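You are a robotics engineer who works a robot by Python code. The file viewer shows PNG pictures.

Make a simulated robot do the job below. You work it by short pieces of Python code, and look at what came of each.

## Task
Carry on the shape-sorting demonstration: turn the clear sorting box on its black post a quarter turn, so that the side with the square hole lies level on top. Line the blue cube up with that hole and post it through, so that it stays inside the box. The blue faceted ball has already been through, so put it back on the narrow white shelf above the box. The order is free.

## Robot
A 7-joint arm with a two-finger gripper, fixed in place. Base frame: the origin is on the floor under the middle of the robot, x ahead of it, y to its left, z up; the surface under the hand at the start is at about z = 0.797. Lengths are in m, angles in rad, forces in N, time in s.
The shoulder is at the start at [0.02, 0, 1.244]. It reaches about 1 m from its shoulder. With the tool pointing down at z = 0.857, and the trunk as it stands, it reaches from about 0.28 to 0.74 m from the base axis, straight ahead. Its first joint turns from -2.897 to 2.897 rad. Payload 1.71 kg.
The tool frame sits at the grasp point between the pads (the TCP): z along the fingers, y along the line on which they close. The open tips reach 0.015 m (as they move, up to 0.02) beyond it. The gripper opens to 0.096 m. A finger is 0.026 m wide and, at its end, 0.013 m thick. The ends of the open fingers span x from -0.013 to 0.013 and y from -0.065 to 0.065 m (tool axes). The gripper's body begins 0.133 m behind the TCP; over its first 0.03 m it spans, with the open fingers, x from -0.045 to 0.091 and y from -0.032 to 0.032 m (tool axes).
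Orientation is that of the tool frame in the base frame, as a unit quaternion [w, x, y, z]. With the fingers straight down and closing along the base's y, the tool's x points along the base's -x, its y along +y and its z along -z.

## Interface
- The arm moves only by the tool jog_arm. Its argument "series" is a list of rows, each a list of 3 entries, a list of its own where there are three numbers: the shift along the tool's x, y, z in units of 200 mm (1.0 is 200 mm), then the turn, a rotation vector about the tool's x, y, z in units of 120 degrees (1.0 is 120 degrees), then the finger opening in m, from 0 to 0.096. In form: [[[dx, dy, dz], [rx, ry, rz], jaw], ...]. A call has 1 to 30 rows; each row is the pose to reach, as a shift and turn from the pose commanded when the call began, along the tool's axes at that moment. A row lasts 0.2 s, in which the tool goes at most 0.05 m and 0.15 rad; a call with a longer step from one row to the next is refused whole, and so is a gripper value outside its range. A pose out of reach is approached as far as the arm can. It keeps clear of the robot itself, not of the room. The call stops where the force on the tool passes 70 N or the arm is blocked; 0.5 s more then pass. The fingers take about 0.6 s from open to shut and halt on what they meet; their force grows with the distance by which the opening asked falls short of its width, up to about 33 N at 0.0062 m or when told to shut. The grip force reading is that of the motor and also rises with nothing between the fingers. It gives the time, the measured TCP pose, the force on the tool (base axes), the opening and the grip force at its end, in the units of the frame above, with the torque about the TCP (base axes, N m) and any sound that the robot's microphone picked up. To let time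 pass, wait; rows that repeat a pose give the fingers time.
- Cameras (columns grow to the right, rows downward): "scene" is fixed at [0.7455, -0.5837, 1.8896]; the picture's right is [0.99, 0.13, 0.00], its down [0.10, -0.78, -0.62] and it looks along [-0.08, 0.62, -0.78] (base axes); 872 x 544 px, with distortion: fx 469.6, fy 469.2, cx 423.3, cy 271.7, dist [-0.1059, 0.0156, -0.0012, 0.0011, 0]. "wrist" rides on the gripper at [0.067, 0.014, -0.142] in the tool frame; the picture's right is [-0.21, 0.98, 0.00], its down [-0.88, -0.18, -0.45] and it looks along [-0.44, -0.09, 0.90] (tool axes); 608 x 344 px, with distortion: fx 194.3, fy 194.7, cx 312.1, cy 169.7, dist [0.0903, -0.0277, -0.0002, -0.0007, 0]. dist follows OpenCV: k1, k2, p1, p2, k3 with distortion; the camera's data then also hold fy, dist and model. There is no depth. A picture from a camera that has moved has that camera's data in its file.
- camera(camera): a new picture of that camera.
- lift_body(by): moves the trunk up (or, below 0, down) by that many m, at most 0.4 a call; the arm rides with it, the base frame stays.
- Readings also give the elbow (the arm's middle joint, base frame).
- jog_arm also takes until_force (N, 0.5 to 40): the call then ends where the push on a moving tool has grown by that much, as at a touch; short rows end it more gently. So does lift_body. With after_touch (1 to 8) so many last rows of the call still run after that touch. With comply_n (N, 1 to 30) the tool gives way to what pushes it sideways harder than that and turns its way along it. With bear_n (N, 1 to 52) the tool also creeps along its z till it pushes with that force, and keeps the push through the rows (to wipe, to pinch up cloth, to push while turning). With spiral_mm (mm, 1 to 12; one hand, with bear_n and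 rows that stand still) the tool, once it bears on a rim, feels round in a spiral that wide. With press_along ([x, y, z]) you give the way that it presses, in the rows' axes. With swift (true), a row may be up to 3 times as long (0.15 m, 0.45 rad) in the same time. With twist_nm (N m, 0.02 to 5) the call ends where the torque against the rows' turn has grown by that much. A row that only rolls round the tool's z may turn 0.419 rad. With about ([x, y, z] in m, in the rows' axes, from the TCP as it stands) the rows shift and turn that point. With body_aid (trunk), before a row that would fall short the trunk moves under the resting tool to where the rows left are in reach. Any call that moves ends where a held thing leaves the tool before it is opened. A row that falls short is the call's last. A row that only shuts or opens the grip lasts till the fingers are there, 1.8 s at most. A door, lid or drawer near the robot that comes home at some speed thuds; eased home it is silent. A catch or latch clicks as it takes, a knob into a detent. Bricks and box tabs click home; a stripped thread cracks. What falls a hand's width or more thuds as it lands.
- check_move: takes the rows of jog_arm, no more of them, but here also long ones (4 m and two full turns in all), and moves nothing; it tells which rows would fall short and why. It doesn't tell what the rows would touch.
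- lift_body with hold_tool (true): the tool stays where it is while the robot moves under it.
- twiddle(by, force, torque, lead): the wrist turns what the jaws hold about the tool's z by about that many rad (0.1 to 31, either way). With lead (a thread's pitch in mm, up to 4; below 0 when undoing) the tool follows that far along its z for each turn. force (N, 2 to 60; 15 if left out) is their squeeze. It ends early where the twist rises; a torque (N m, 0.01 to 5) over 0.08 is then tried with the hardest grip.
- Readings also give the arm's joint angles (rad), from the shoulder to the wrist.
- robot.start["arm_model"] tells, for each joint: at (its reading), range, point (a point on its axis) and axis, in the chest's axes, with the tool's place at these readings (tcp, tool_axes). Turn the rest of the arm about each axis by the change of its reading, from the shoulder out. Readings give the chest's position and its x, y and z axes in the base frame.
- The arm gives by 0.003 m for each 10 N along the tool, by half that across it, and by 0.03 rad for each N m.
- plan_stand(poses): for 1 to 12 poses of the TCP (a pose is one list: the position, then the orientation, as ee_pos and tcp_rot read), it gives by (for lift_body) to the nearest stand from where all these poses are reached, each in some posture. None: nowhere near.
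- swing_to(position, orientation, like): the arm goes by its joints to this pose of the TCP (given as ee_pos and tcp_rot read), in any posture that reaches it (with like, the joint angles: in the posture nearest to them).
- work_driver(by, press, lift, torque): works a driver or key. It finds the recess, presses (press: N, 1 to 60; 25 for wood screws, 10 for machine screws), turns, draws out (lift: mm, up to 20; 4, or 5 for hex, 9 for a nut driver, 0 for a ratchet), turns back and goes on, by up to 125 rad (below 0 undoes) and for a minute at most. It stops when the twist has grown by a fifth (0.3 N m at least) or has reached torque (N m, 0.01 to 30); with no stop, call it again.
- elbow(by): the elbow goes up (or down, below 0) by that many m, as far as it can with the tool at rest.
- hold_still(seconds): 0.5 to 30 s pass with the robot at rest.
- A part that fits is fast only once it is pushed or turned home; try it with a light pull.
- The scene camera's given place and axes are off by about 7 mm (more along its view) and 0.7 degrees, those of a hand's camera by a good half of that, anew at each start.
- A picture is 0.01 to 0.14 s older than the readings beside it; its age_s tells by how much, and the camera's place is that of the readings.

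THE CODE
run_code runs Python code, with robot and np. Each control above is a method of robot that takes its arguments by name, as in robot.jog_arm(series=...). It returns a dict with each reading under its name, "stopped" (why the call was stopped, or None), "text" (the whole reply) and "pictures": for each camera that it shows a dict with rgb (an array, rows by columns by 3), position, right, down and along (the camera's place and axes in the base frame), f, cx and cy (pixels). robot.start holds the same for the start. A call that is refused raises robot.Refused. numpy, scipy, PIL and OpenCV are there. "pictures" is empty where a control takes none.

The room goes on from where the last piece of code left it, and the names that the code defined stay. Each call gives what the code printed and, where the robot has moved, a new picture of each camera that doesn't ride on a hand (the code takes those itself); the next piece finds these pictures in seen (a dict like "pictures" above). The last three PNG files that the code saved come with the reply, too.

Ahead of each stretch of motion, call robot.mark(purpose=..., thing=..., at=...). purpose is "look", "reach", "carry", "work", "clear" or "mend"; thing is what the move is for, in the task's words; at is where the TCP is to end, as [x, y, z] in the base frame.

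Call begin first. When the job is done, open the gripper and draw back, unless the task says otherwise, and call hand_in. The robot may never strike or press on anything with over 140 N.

Request:
begin()

```text
The code runs in /workdir/runs/start0.
t: 0.0
ee_pos: [0.4878, 0.059, 1.3924]
tcp_rot: [-0.001, 0.0, 1.0, 0.0]
ft_force: [0.2, 0.9, -0.3]
torque: [0.02, 0.0, 0.01]
width: 0.0962
grip_force: 0.1
joint angles: [-0.056, 0.169, 0.093, 1.45, -0.017, 1.508, 0.147]
elbow: [0.1255, 0.0076, 1.6351]
trunk travel left (down, up): [-0.323, 0.063]
chest position: [0.0202, 0.001, 1.243]
chest axes: [[0.9999, 0.0004, -0.0166], [-0.0004, 1.0, 0.0], [0.0166, 0.0, 0.9999]]
at 0 s; pictures: scene
```

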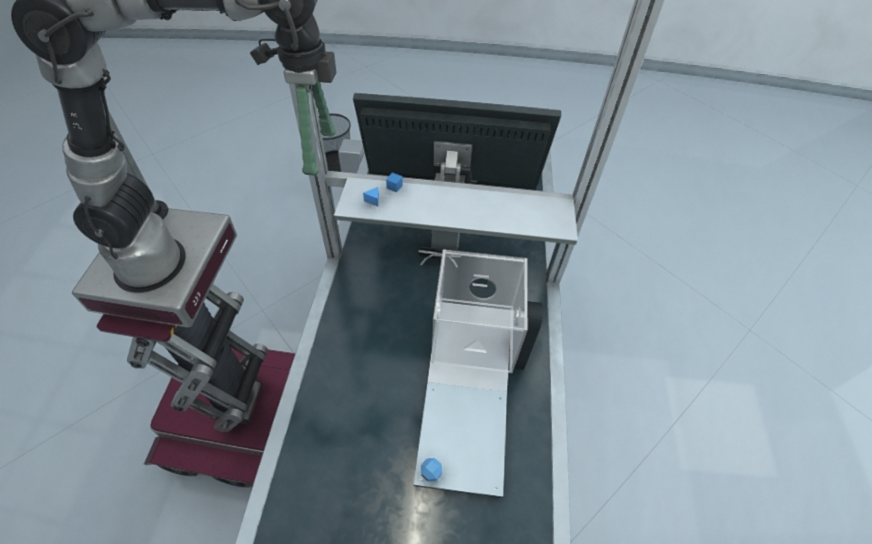

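```python
from PIL import Image
import cv2
print(robot.start.keys())
print(robot.start['arm_model'])
s=robot.camera(camera='scene'); w=robot.camera(camera='wrist')
print(s['text']); 
S=s['pictures']['scene']; W=w['pictures']['wrist']
print({k:v for k,v in S.items() if k!='rgb'})
print({k:v for k,v in W.items() if k!='rgb'})
def crop(p,x0,y0,x1,y1,k,name):
    a=p['rgb'] if isinstance(p,dict) else p
    im=Image.fromarray(np.clip(a[y0:y1,x0:x1],0,255).astype(np.uint8)).resize(((x1-x0)*k,(y1-y0)*k),Image.BICUBIC); im.save(name)
crop(S,400,230,570,400,6,'a.png')
crop(S,320,150,440,240,8,'b.png')
crop(W,0,0,608,344,2,'c.png')
```

```text
dict_keys(['stopped', 'text', 't', 'ee_pos', 'tcp_rot', 'ft_force', 'torque', 'width', 'grip_force', 'joint angles', 'elbow', 'trunk travel left (down, up)', 'chest position', 'chest axes', 'pictures', 'arm_model'])
{'at': [-0.05568, 0.16912, 0.09215, 1.44985, -0.01798, 1.50814, 0.14731], 'range': [[-2.86234, 2.86234], [-1.46608, 2.05949], [-2.56563, 2.56563], [0.03491, 2.56563], [-2.86234, 2.86234], [-2.00713, 2.00713], [-3.00197, 3.00197]], 'point': [[0.0022, 0.0, -0.1689], [-0.0007, 0.0, 0.0004], [0.0176, 0.0011, 0.1198], [0.098, 0.0094, 0.3925], [0.206, 0.0249, 0.4277], [0.4329, 0.0585, 0.4206], [0.4352, 0.0585, 0.3506]], 'axis': [[0.0166, 0.0, -0.9999], [-0.0556, 0.9985, -0.0009], [0.1516, 0.0093, 0.9884], [-0.1461, 0.9892, 0.0131], [0.9887, 0.1465, -0.031], [-0.1467, 0.9892, -0.0049], [0.032, -0.0002, -0.9995]], 'slides': [False, False, False, False, False, False, False], 'tcp': [0.4411, 0.0584, 0.1637], 'tool_axes': [[-0.9995, 0.0, -0.032], [0.0, 1.0, -0.0002], [0.032, -0.0002, -0.9995]]}
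taken
{'position': array([ 0.7455, -0.5837,  1.8896]), 'right': array([0.992 , 0.1261, 0.    ]), 'down': array([ 0.0987, -0.7766, -0.6223]), 'along': array([-0.0784,  0.6173, -0.7828]), 'f': 469.6, 'cx': 423.3, 'cy': 271.7, 'fy': 469.2, 'dist': array([-0.1059,  0.0156, -0.0012,  0.0011,  0.    ]), 'model': 'radial', 'age_s': 0.099}
{'position': array([0.4203, 0.0733, 1.5338]), 'right': array([ 0.2047,  0.9788, -0.0018]), 'down': array([ 0.8773, -0.1827,  0.4438]), 'along': array([ 0.434 , -0.0924, -0.8962]), 'f': 194.3, 'cx': 312.1, 'cy': 169.7, 'fy': 194.7, 'dist': array([ 0.0903, -0.0277, -0.0002, -0.0007,  0.    ]), 'model': 'radial', 'age_s': 0.102}
at 0 s; pictures: a.png, b.png, c.png
```

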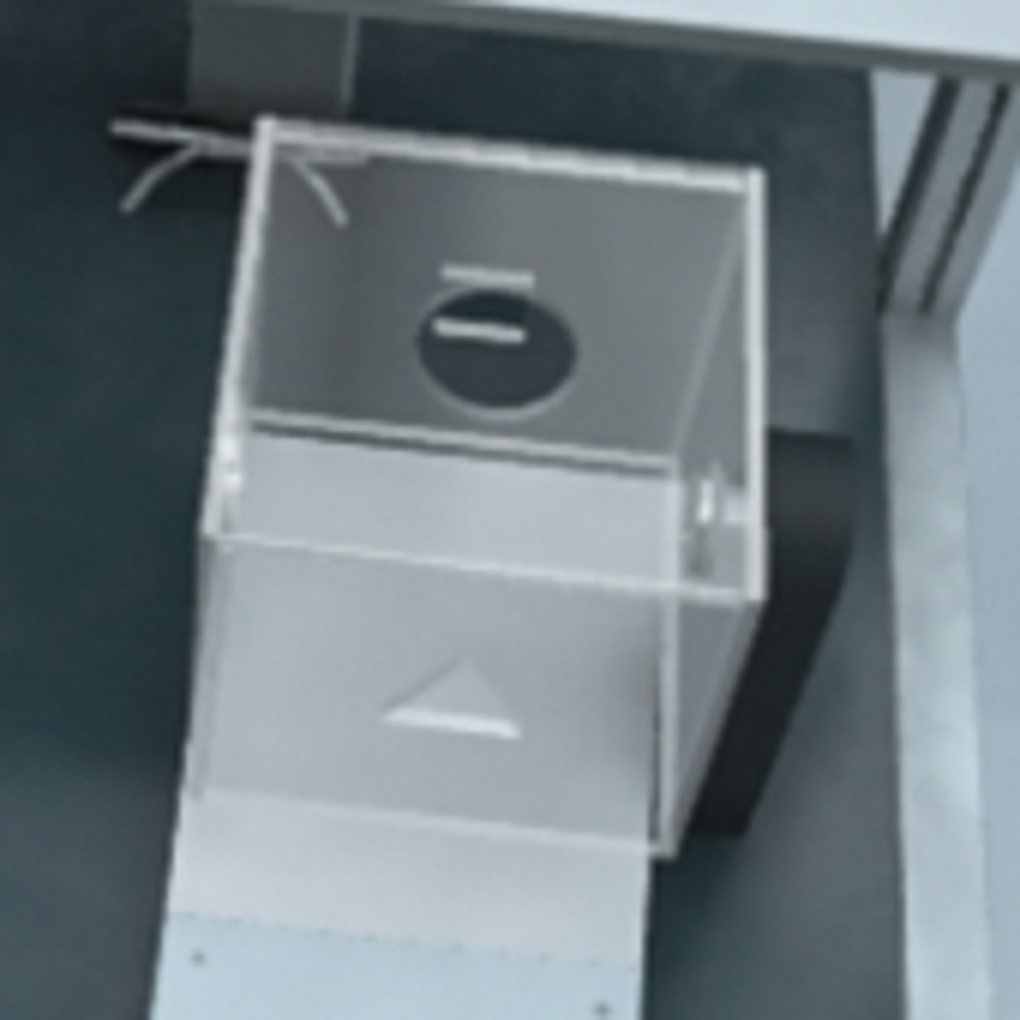

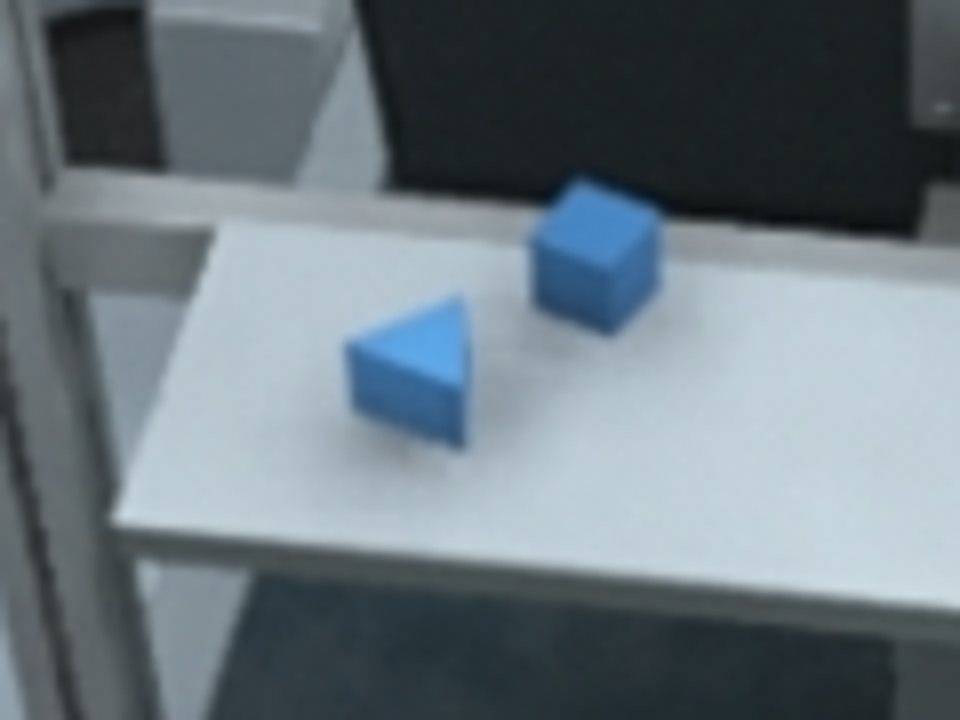

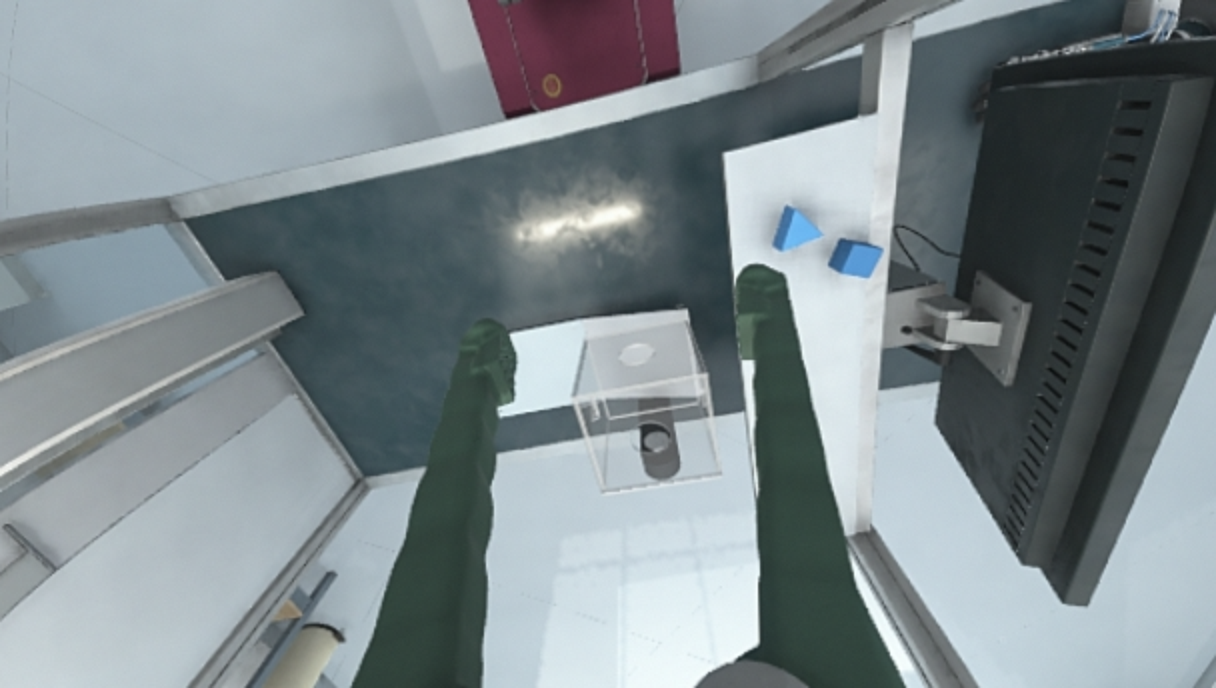

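```python
def avg(cam,n=12):
    ps=[robot.camera(camera=cam)['pictures'][cam] for i in range(n)]
    p=dict(ps[0]); p['rgb']=np.mean([q['rgb'].astype(float) for q in ps],0); return p
S=avg('scene'); W=avg('wrist')
S0,W0=S,W
crop(W,270,140,380,260,8,'a.png')
crop(S,380,230,580,520,4,'b.png')
crop(S,0,0,872,544,2,'c.png')
```

```text
at 0 s; pictures: a.png, b.png, c.png
```

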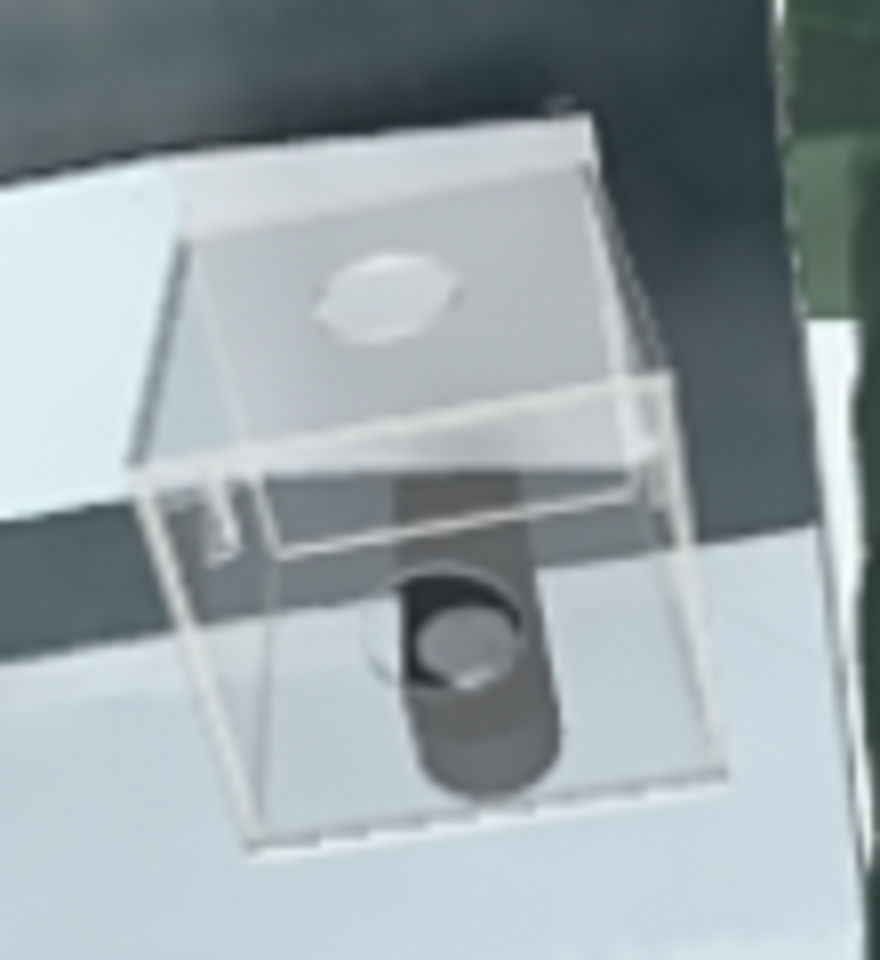

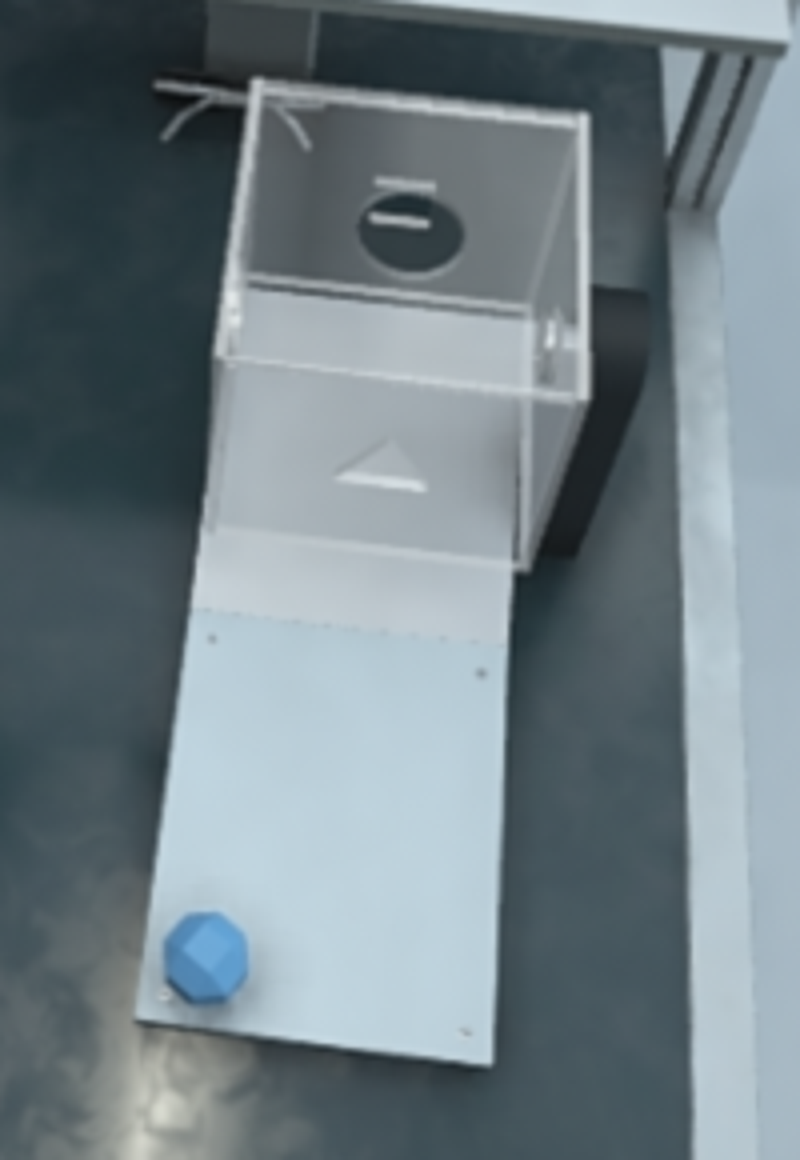

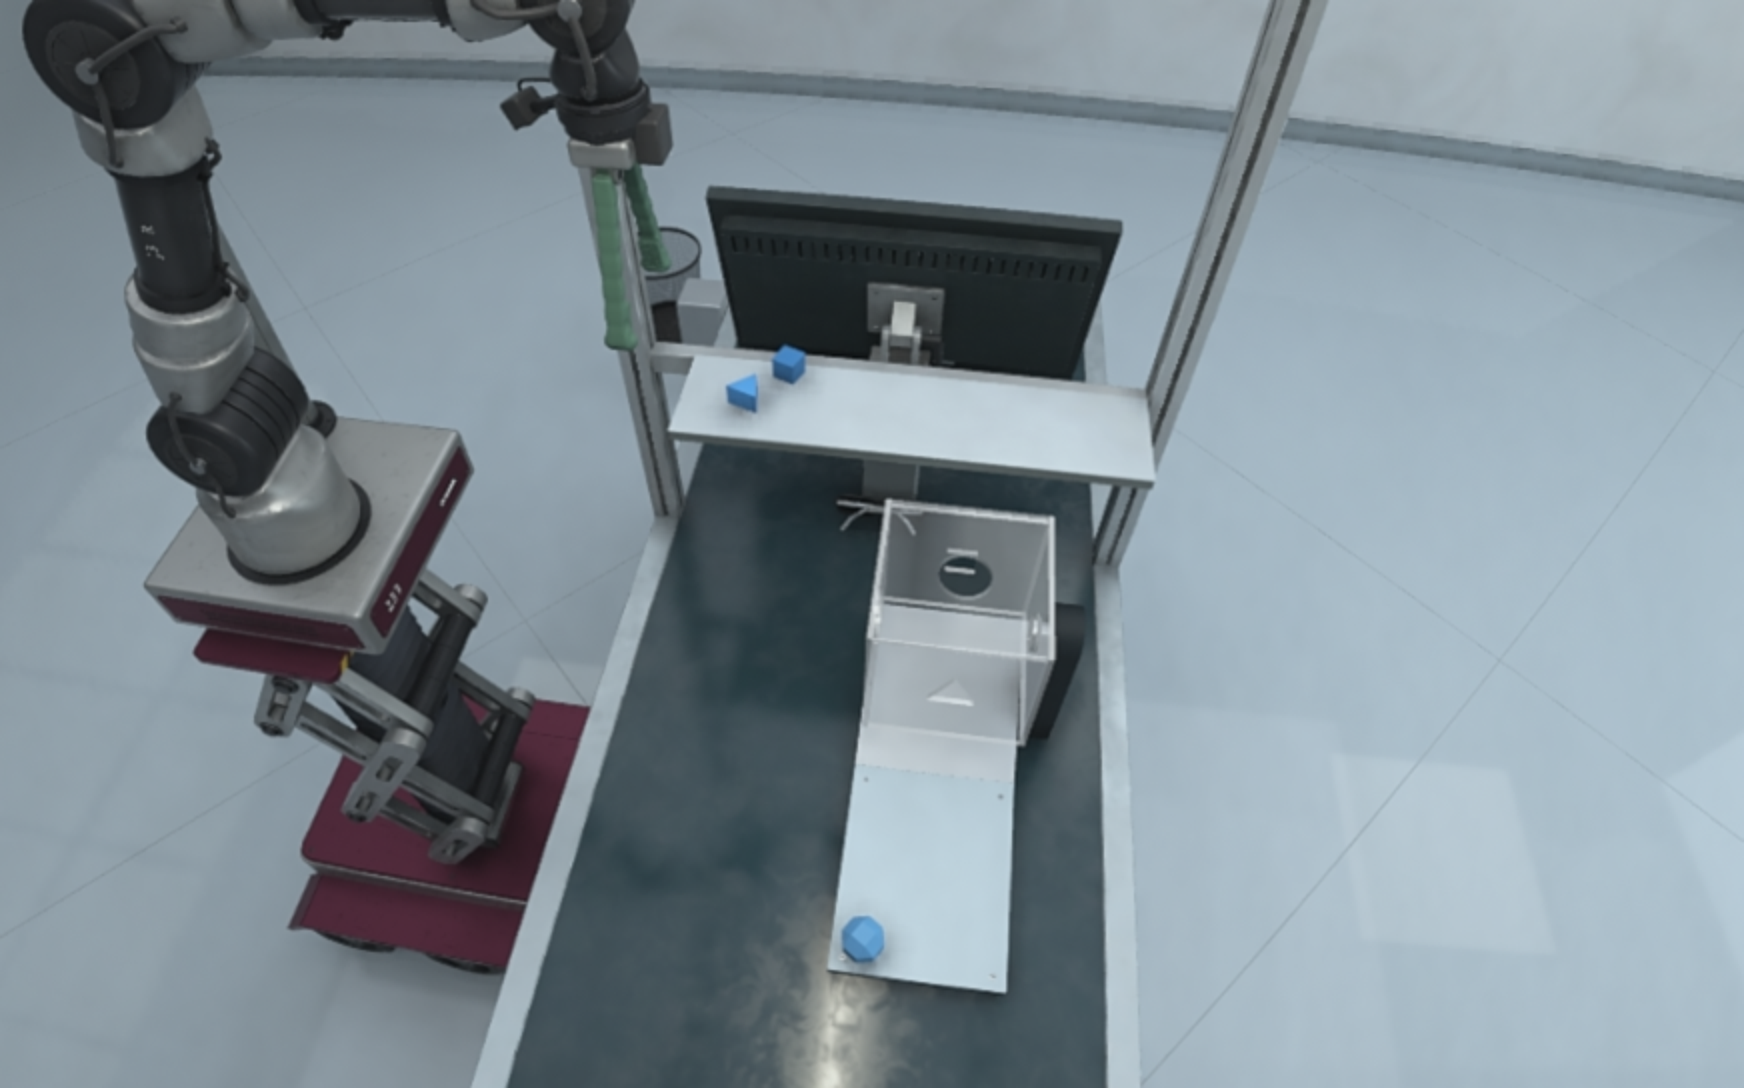

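```python
from scipy.spatial.transform import Rotation as Rot
from scipy.optimize import least_squares
np.set_printoptions(precision=4,suppress=True,linewidth=150)
def Kof(p): return np.array([[p['f'],0,p['cx']],[0,p['fy'],p['cy']],[0,0,1.]])
def Rof(p):
    M=np.array([p['right'],p['down'],p['along']],float).T
    u,_,v=np.linalg.svd(M); return u@v
def ray(p,uv):
    n=cv2.undistortPointsIter(np.array([[uv]],float),Kof(p),np.array(p['dist'],float),None,None,(cv2.TERM_CRITERIA_COUNT|cv2.TERM_CRITERIA_EPS,100,1e-9))[0,0]
    d=Rof(p)@np.array([n[0],n[1],1]); return np.array(p['position'],float),d/np.linalg.norm(d)
def proj(p,X):
    X=np.atleast_2d(np.array(X,float)); c=(X-p['position'])@Rof(p)
    return cv2.projectPoints(c,np.zeros(3),np.zeros(3),Kof(p),np.array(p['dist'],float))[0][:,0]
def tri(obs):
    A=np.zeros((3,3));b=np.zeros(3);rs=[ray(p,uv) for p,uv in obs]
    for o,d in rs:
        M=np.eye(3)-np.outer(d,d);A+=M;b+=M@o
    X=np.linalg.solve(A,b)
    return X,[round(float(np.linalg.norm(np.cross(X-o,d))),4) for o,d in rs]
def onz(p,uv,z):
    o,d=ray(p,uv); return o+d*(z-o[2])/d[2]
def un(x0,y0,k): return lambda u,v:(x0+u/k-0.5,y0+v/k-0.5)
a=un(400,230,6); b=un(270,140,8)
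pts={'t-x+y':(a(260,118),b(672,372)),'t+x+y':(a(764,170),b(728,778)),'t+x-y':(a(765,600),b(248,857)),'t-x-y':(a(203,535),b(128,468)),'b+x-y':(a(672,858),b(276,557)),'b-x-y':(a(188,797),b(183,237))}
a2=un(320,150,8); c=un(0,0,2)
pts['shelf-x-y']=(a2(113,520),c(724,153))
pts['shelf-x+y']=(a2(220,222),c(877,114))
pts['prism tip']=(a2(463,293),c(823,233))
pts['prism 2']=(a2(346,346),c(793,207))
pts['prism 3']=(a2(463,385),c(784,252))
for k,(p,q) in pts.items(): print(k,*tri([(S,p),(W,q)]))
d=un(380,230,4)
for z in (0.797,0.81,0.82): print(z,'ball',onz(S,d(206,957),z+0.02),[onz(S,d(*q),z) for q in [(137,1019),(492,1065),(193,607),(506,646)]])
crop(W,370,85,460,155,12,'a.png')
crop(S,410,448,455,495,20,'b.png')
crop(S,378,166,412,198,28,'c.png')
```

```text
t-x+y [0.703  0.123  1.0873] [0.0035, 0.0035]
t+x+y [0.8927 0.1244 1.0816] [0.0015, 0.0015]
t+x-y [ 0.8925 -0.066   1.0833] [0.0033, 0.0033]
t-x-y [ 0.7036 -0.0647  1.0855] [0.0042, 0.0042]
b+x-y [ 0.8926 -0.065   0.8928] [0.0065, 0.0065]
b-x-y [ 0.7038 -0.0654  0.8998] [0.0073, 0.0073]
shelf-x-y [0.4448 0.1588 1.129 ] [0.0024, 0.0024]
shelf-x+y [0.4453 0.2884 1.1313] [0.0015, 0.0015]
prism tip [0.5322 0.2387 1.1536] [0.0003, 0.0003]
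prism 2 [0.5026 0.2121 1.1533] [0.0003, 0.0003]
prism 3 [0.5408 0.2021 1.1532] [0.0024, 0.0024]
0.797 ball [ 0.7253 -0.291   0.817 ] [array([ 0.6909, -0.3244,  0.797 ]), array([ 0.888 , -0.3256,  0.797 ]), array([ 0.6916, -0.071 ,  0.797 ]), array([ 0.8885, -0.0736,  0.797 ])]
0.81 ball [ 0.7256 -0.2945  0.83  ] [array([ 0.6916, -0.3275,  0.81  ]), array([ 0.8863, -0.3287,  0.81  ]), array([ 0.6922, -0.0771,  0.81  ]), array([ 0.8868, -0.0797,  0.81  ])]
0.82 ball [ 0.7258 -0.2973  0.84  ] [array([ 0.6921, -0.3299,  0.82  ]), array([ 0.885, -0.331,  0.82 ]), array([ 0.6927, -0.0818,  0.82  ]), array([ 0.8855, -0.0844,  0.82  ])]
at 0 s; pictures: a.png, b.png, c.png
```

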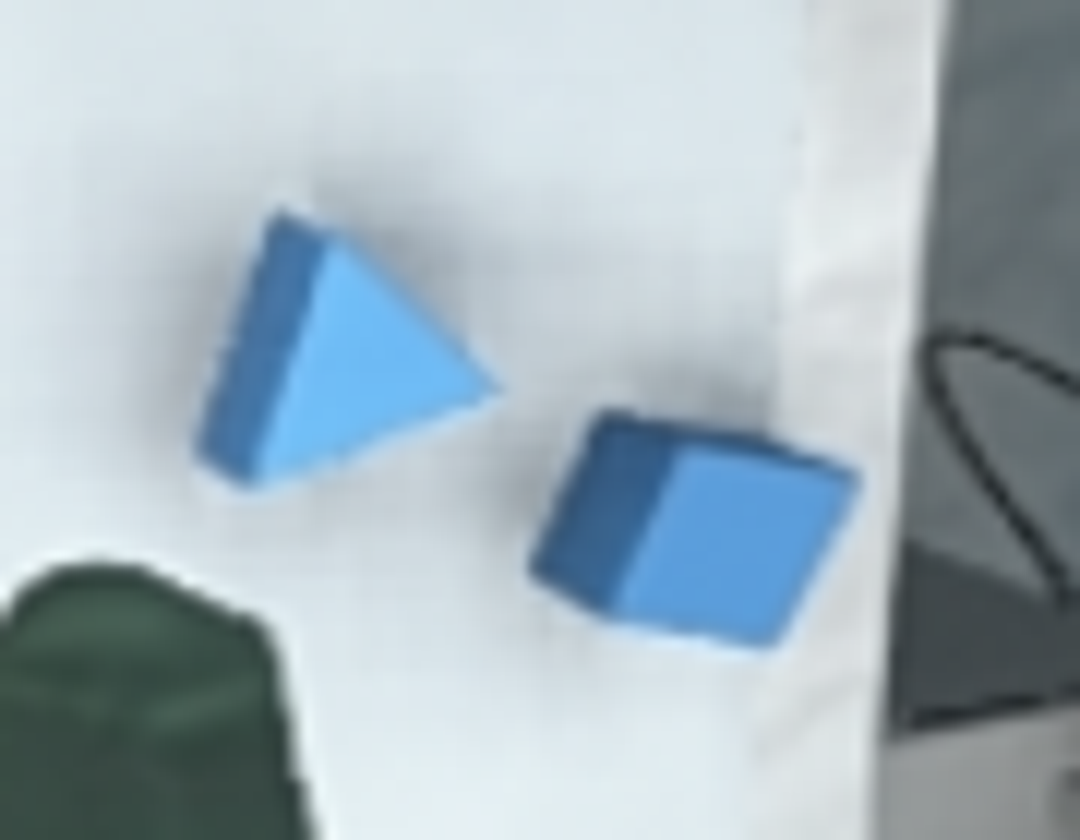

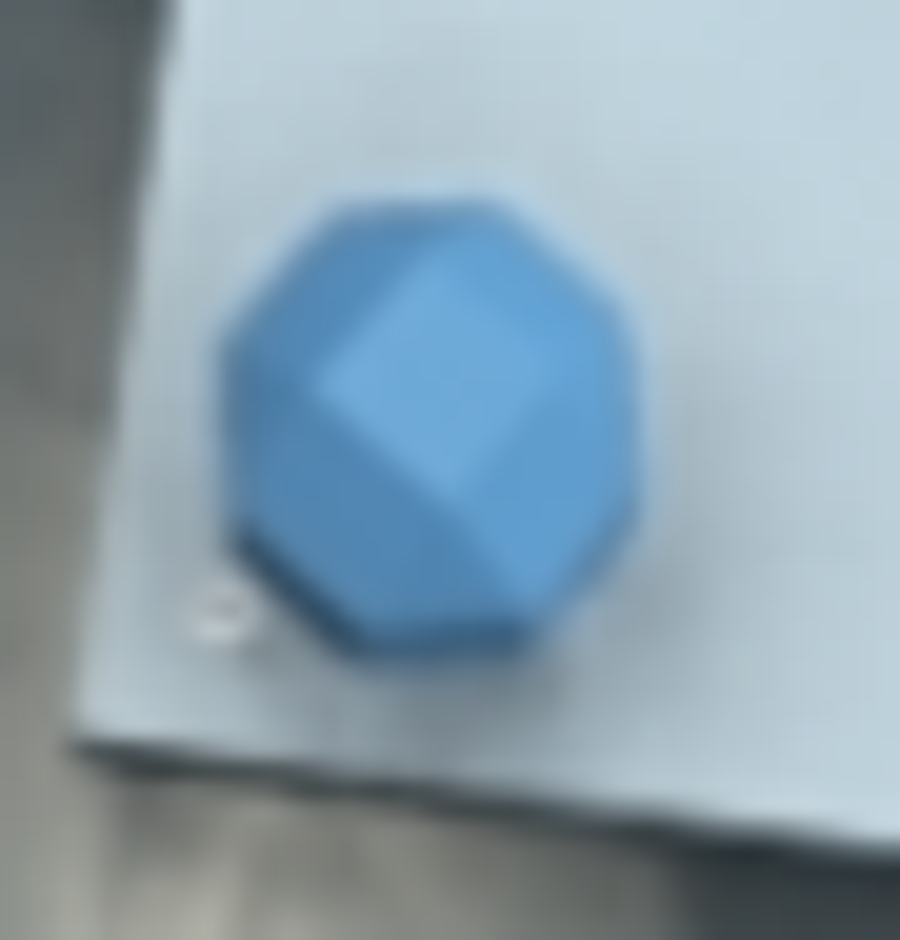

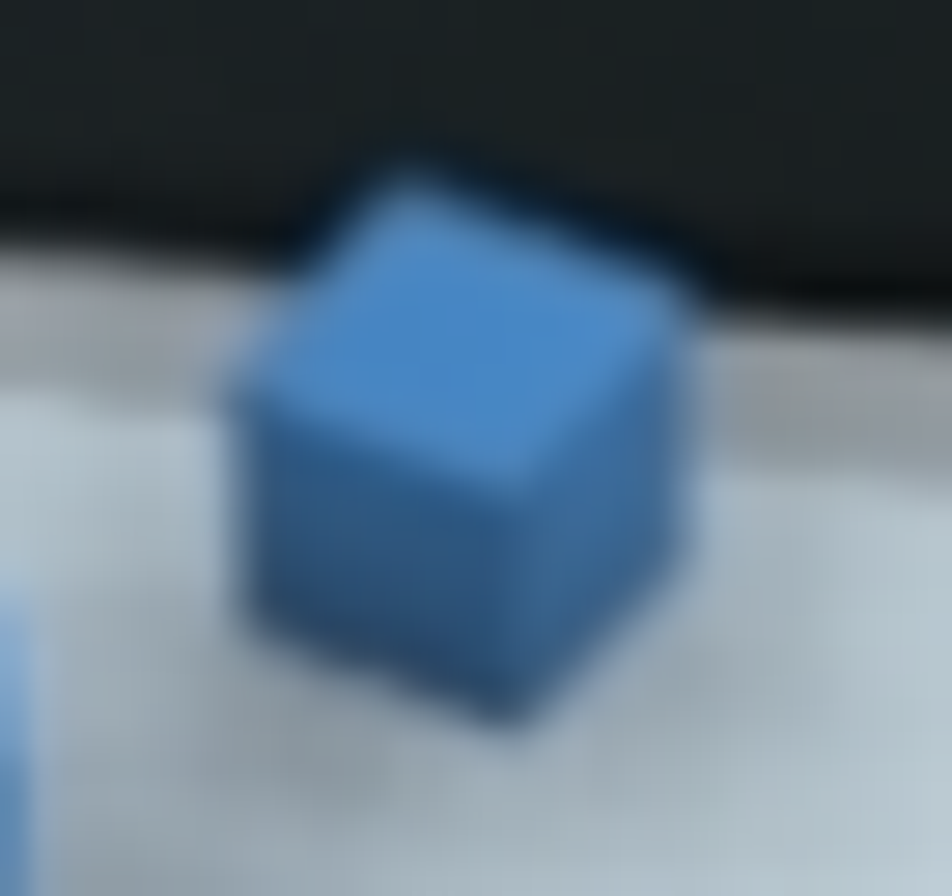

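```python
w1=un(370,85,12); s1=un(378,166,28)
cub={'tA':(s1(225,375),w1(678,447)),'tB':(s1(512,490),w1(615,620)),'tC':(s1(705,295),w1(770,652)),'tD':(s1(410,160),w1(865,473)),'bA':(s1(243,625),w1(597,410)),'bB':(s1(515,742),w1(527,572))}
C={}
for k,(p,q) in cub.items():
    C[k],e=tri([(S,p),(W,q)]); print(k,C[k],e)
for i,j in [('tA','tB'),('tB','tC'),('tD','tC'),('tA','tD'),('bA','bB')]:
    v=C[j]-C[i]; print(i,j,np.linalg.norm(v),np.degrees(np.arctan2(v[1],v[0])))
def onax(p,uv,i,val):
    o,d=ray(p,uv); return o+d*(val-o[i])/d[i]
print('top hole',[onz(S,a(*q),1.085) for q in [(418,345),(578,355),(497,285),(497,415)]])
print('sq',[onax(S,a(*q),1,0.121) for q in [(442,272),(535,280),(434,327),(524,335)]])
print('tri',[onax(S,a(*q),1,-0.063) for q in [(383,716),(521,733),(470,657)]])
print('front hole',[onax(W,b(*q),0,0.703) for q in [(315,312),(462,290),(390,255),(385,345)]])
print('hub',[onax(W,b(*q),0,0.885) for q in [(415,648),(520,640),(468,603),(468,690)]])
print('shelf', [onz(S,c(*q),1.128) for q in [(669,433),(1154,478),(1147,398),(696,357)]])
print('monitor', tri([(S,c(707,188)),(W,c(1216,60))]), tri([(S,c(1121,228)),(W,c(1075,604))]))
print('post', onz(S,c(665,516),0.797), onz(S,c(1108,566),0.797), onz(W,c(757,70),0.797), onz(W,c(178,208),0.797))
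crop(S,425,240,550,390,7,'a.png')
g=S['rgb'][240:390,425:550]; g2=np.clip((g-130)*3,0,255); crop(g2,0,0,125,150,7,'b.png')
g=W['rgb'][140:260,270:380]; g2=np.clip((g-150)*3,0,255); crop(g2,0,0,110,120,8,'c.png')
```

```text
tA [0.5477 0.2638 1.1567] [0.0008, 0.0008]
tB [0.5744 0.256  1.1544] [0.0019, 0.0019]
tC [0.5861 0.2809 1.1549] [0.0005, 0.0005]
tD [0.5584 0.2916 1.1577] [0.0001, 0.0001]
bA [0.5478 0.2647 1.1282] [0.0013, 0.0013]
bB [0.5736 0.2547 1.127 ] [0.0018, 0.0018]
tA tB 0.027808667972897695 -16.2784442655824
tB tC 0.02752085323054763 64.79584762122752
tD tC 0.029755009230495386 -21.099579055560074
tA tD 0.02979215288591964 68.96931196818569
bA bB 0.02774944797358929 -21.26572204824502
top hole [array([0.7673, 0.0217, 1.085 ]), array([0.8241, 0.0244, 1.085 ]), array([0.7939, 0.0523, 1.085 ]), array([ 0.7968, -0.0054,  1.085 ])]
sq [array([0.7767, 0.121 , 1.003 ]), array([0.8138, 0.121 , 1.0037]), array([0.7764, 0.121 , 0.9663]), array([0.8133, 0.121 , 0.967 ])]
tri [array([ 0.7692, -0.063 ,  0.9672]), array([ 0.8206, -0.063 ,  0.9656]), array([ 0.7969, -0.063 ,  1.0163])]
front hole [array([0.703 , 0.003 , 1.0072]), array([0.703 , 0.0604, 1.011 ]), array([0.703 , 0.0335, 0.9708]), array([0.703 , 0.0298, 1.0418])]
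hub [array([0.885 , 0.0087, 0.9931]), array([0.885 , 0.0551, 0.9987]), array([0.885 , 0.0343, 0.9691]), array([0.885 , 0.0302, 1.024 ])]
shelf [array([0.4446, 0.1535, 1.128 ]), array([0.9947, 0.1531, 1.128 ]), array([0.9969, 0.2846, 1.128 ]), array([0.4449, 0.2881, 1.128 ])]
monitor (array([0.4516, 0.3785, 1.2957]), [0.0119, 0.0119]) (array([0.948 , 0.4424, 1.2608]), [0.004, 0.004])
post [0.3519 0.2977 0.797 ] [1.0209 0.2857 0.797 ] [0.3683 0.2887 0.797 ] [ 0.3748 -0.6992  0.797 ]
at 0 s; pictures: a.png, b.png, c.png
```

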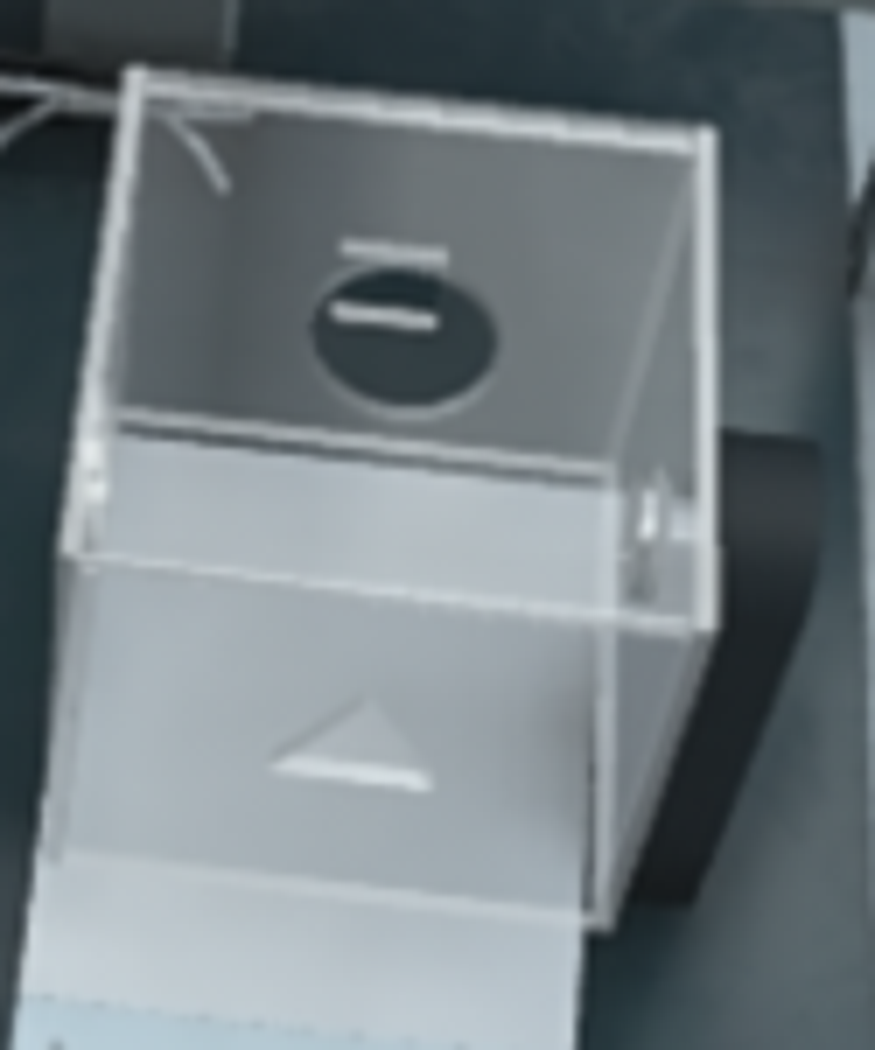

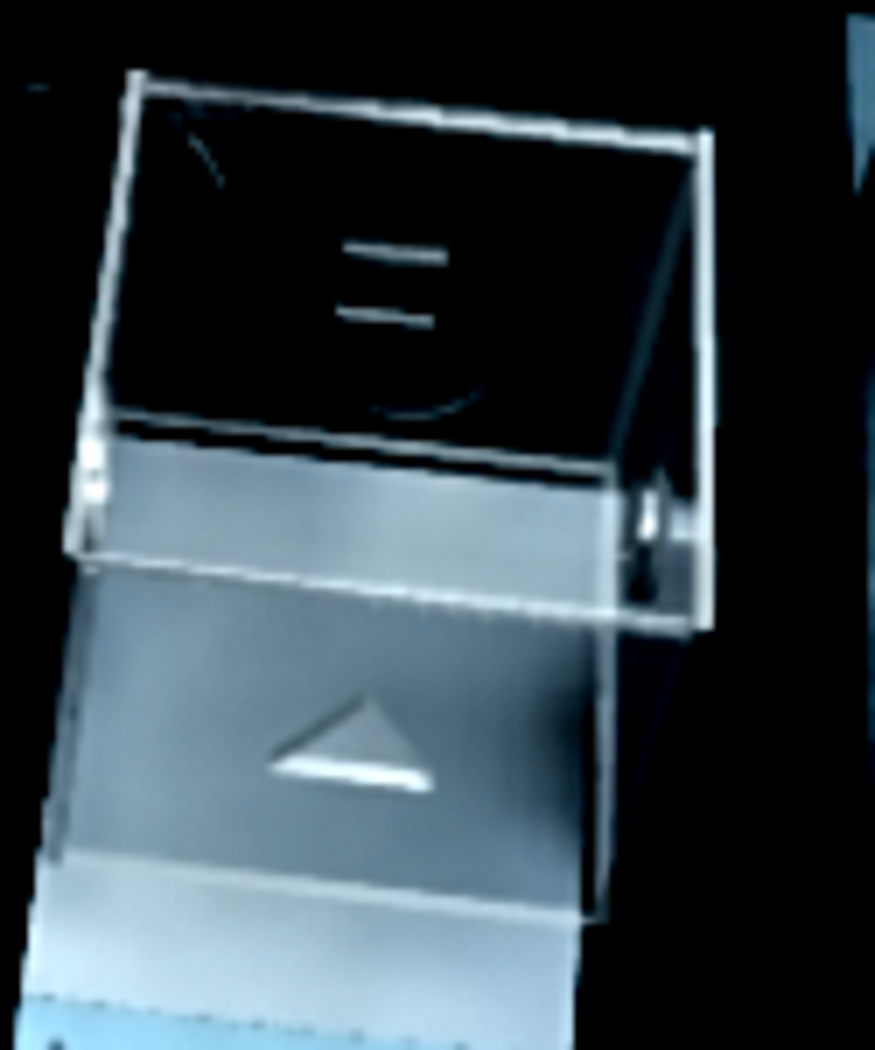

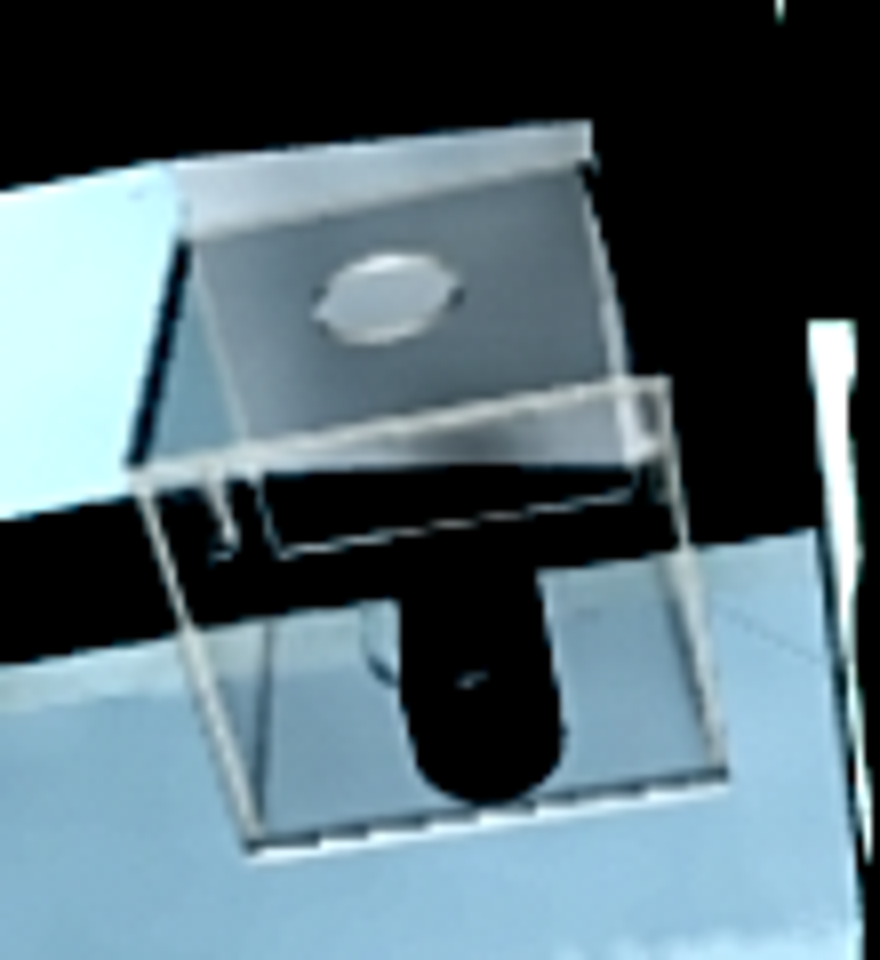

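```python
def q2R(q): return Rot.from_quat([q[1],q[2],q[3],q[0]])
def R2q(R): q=R.as_quat(); return [q[3],q[0],q[1],q[2]]
DOWN=q2R([0,0,1,0])
def ori(az,tilt,rollx=0):
    return Rot.from_euler('x',rollx,degrees=True)*Rot.from_euler('z',az,degrees=True)*Rot.from_euler('y',-tilt,degrees=True)*DOWN
cmd={'p':np.array(robot.start['ee_pos'],float),'R':q2R(robot.start['tcp_rot']),'j':0.096}
last=robot.start
def rows_of(poses):
    out=[]
    for p,R,j in poses:
        out.append([list(map(float,cmd['R'].inv().apply(np.array(p)-cmd['p'])/0.2)),list(map(float,(cmd['R'].inv()*R).as_rotvec()/np.radians(120))),float(j)])
    return out
def run(poses,**kw):
    global last
    r=robot.jog_arm(series=rows_of(poses),**kw); last=r
    if r['stopped']:
        cmd.update(p=np.array(r['ee_pos'],float),R=q2R(r['tcp_rot']),j=poses[-1][2])
    else: cmd.update(p=np.array(poses[-1][0],float),R=poses[-1][1],j=poses[-1][2])
    print(r['text']); print('stopped:',r['stopped'],' err',np.array(r['ee_pos'])-poses[-1][0],np.degrees((q2R(r['tcp_rot'])*poses[-1][1].inv()).as_rotvec()))
    return r
from math import comb
def path(ctrl,R1,j1,v=0.04,w=0.12,rspan=(0,1),jspan=(0,1),nmin=2):
    # Bezier from the commanded pose through control points; eased in and out
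    P=np.array([cmd['p']]+[np.array(c,float) for c in ctrl]); m=len(P)-1
    t=np.linspace(0,1,600); B=sum(comb(m,i)*((1-t)**(m-i)*t**i)[:,None]*P[i] for i in range(m+1))
    L=np.r_[0,np.cumsum(np.linalg.norm(np.diff(B,axis=0),axis=1))]; L=L/L[-1] if L[-1]>1e-9 else t
    rv=(R1*cmd['R'].inv()).as_rotvec()
    for n in range(nmin,31):
        u=np.arange(1,n+1)/n; ra=0.25
        s=np.where(u<ra,u*u/(2*ra),np.where(u>1-ra,(1-ra)-(1-u)**2/(2*ra),u-ra/2))/(1-ra)
        f=lambda sp,x:float(np.clip((x-sp[0])/(sp[1]-sp[0]),0,1))
        ps=[(np.array([np.interp(x,L,B[:,k]) for k in range(3)]),Rot.from_rotvec(rv*f(rspan,x))*cmd['R'],cmd['j']+(j1-cmd['j'])*f(jspan,x)) for x in s]
        al=[(cmd['p'],cmd['R'],0)]+ps
        if all(np.linalg.norm(y[0]-x[0])<=v and (y[1]*x[1].inv()).magnitude()<=w for x,y in zip(al,al[1:])): return ps
    raise ValueError('too long')
print(ori(0,25).as_matrix())
ps=path([[0.68,-0.03,1.33],[0.737,-0.05,1.145]],ori(0,25),0.0)
print(len(ps)); r=robot.check_move(series=rows_of(ps)); print(r)
pl=lambda p,R:list(map(float,list(p)+R2q(R)))
print(robot.plan_stand(poses=[pl([0.737,-0.05,1.10],ori(0,25)),pl([0.737,-0.085,0.92],ori(0,25,32)),pl([0.725,-0.291,0.825],ori(-33,25)),pl([0.68,0.22,1.155],ori(30,25)),pl([0.567,0.273,1.155],ori(69,25)),pl([0.797,0.03,1.10],ori(0,25)),pl([0.797,0.03,1.16],ori(0,25))])['text'])
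```

```text
[[-0.9063  0.      0.4226]
 [ 0.      1.      0.    ]
 [-0.4226  0.     -0.9063]]
13
{'stopped': None, 'text': 'every row is in reach', 'every row is in reach': '', 'pictures': {}}
by: 0.0
at 0 s; pictures: scene
```

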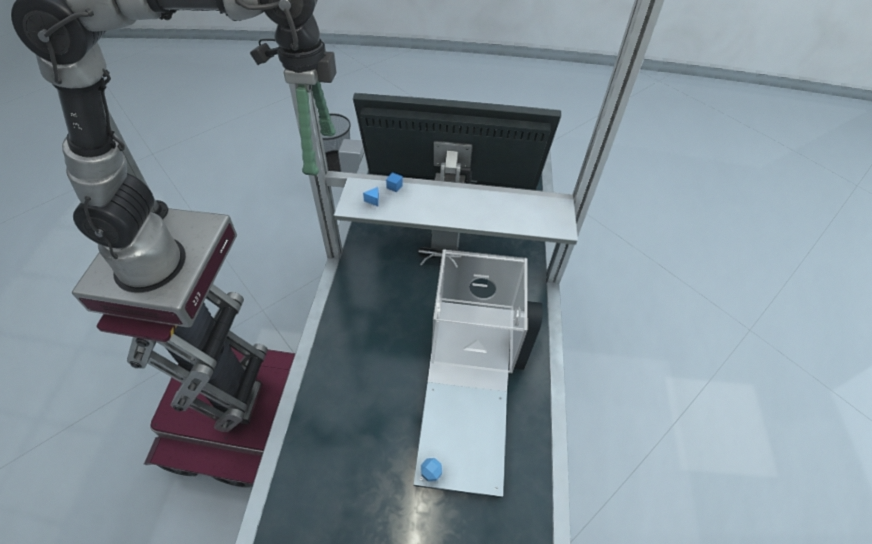

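```python
robot.mark(purpose='reach',thing='clear sorting box',at=[0.737,-0.05,1.145])
r=run(ps)
def shot(n=8):
    p=avg('wrist',n); p['ee']=np.array(last['ee_pos'],float); p['R']=q2R(last['tcp_rot']); p['w']=last['width']; return p
W0['ee']=np.array(robot.start['ee_pos']); W0['R']=q2R(robot.start['tcp_rot'])
W1=shot(); S1=avg('scene',8)
crop(W1,0,0,608,344,3,'a.png'); crop(S1,400,180,570,400,5,'b.png')
```

```text
t: 3.8
ee_pos: [0.7373, -0.053, 1.1436]
tcp_rot: [0.215, -0.001, 0.977, 0.001]
ft_force: [0.2, -0.3, 0.0]
torque: [0.01, -0.01, 0.02]
width: 0.0
grip_force: 28.4
joint angles: [0.129, 0.675, 0.065, 1.454, -0.002, 0.565, -0.089]
elbow: [0.2999, -0.0364, 1.5356]
joints allow a turn about the tool's z of: [3.665, -3.491]
trunk travel left (down, up): [-0.323, 0.063]
chest position: [0.0202, 0.001, 1.243]
chest axes: [[0.9999, 0.0004, -0.0165], [-0.0004, 1.0, 0.0], [0.0165, 0.0, 0.9999]]
stopped: None  err [ 0.0003 -0.003  -0.0014] [0.087  0.1785 0.1366]
at 4 s; pictures: scene, a.png, b.png
```

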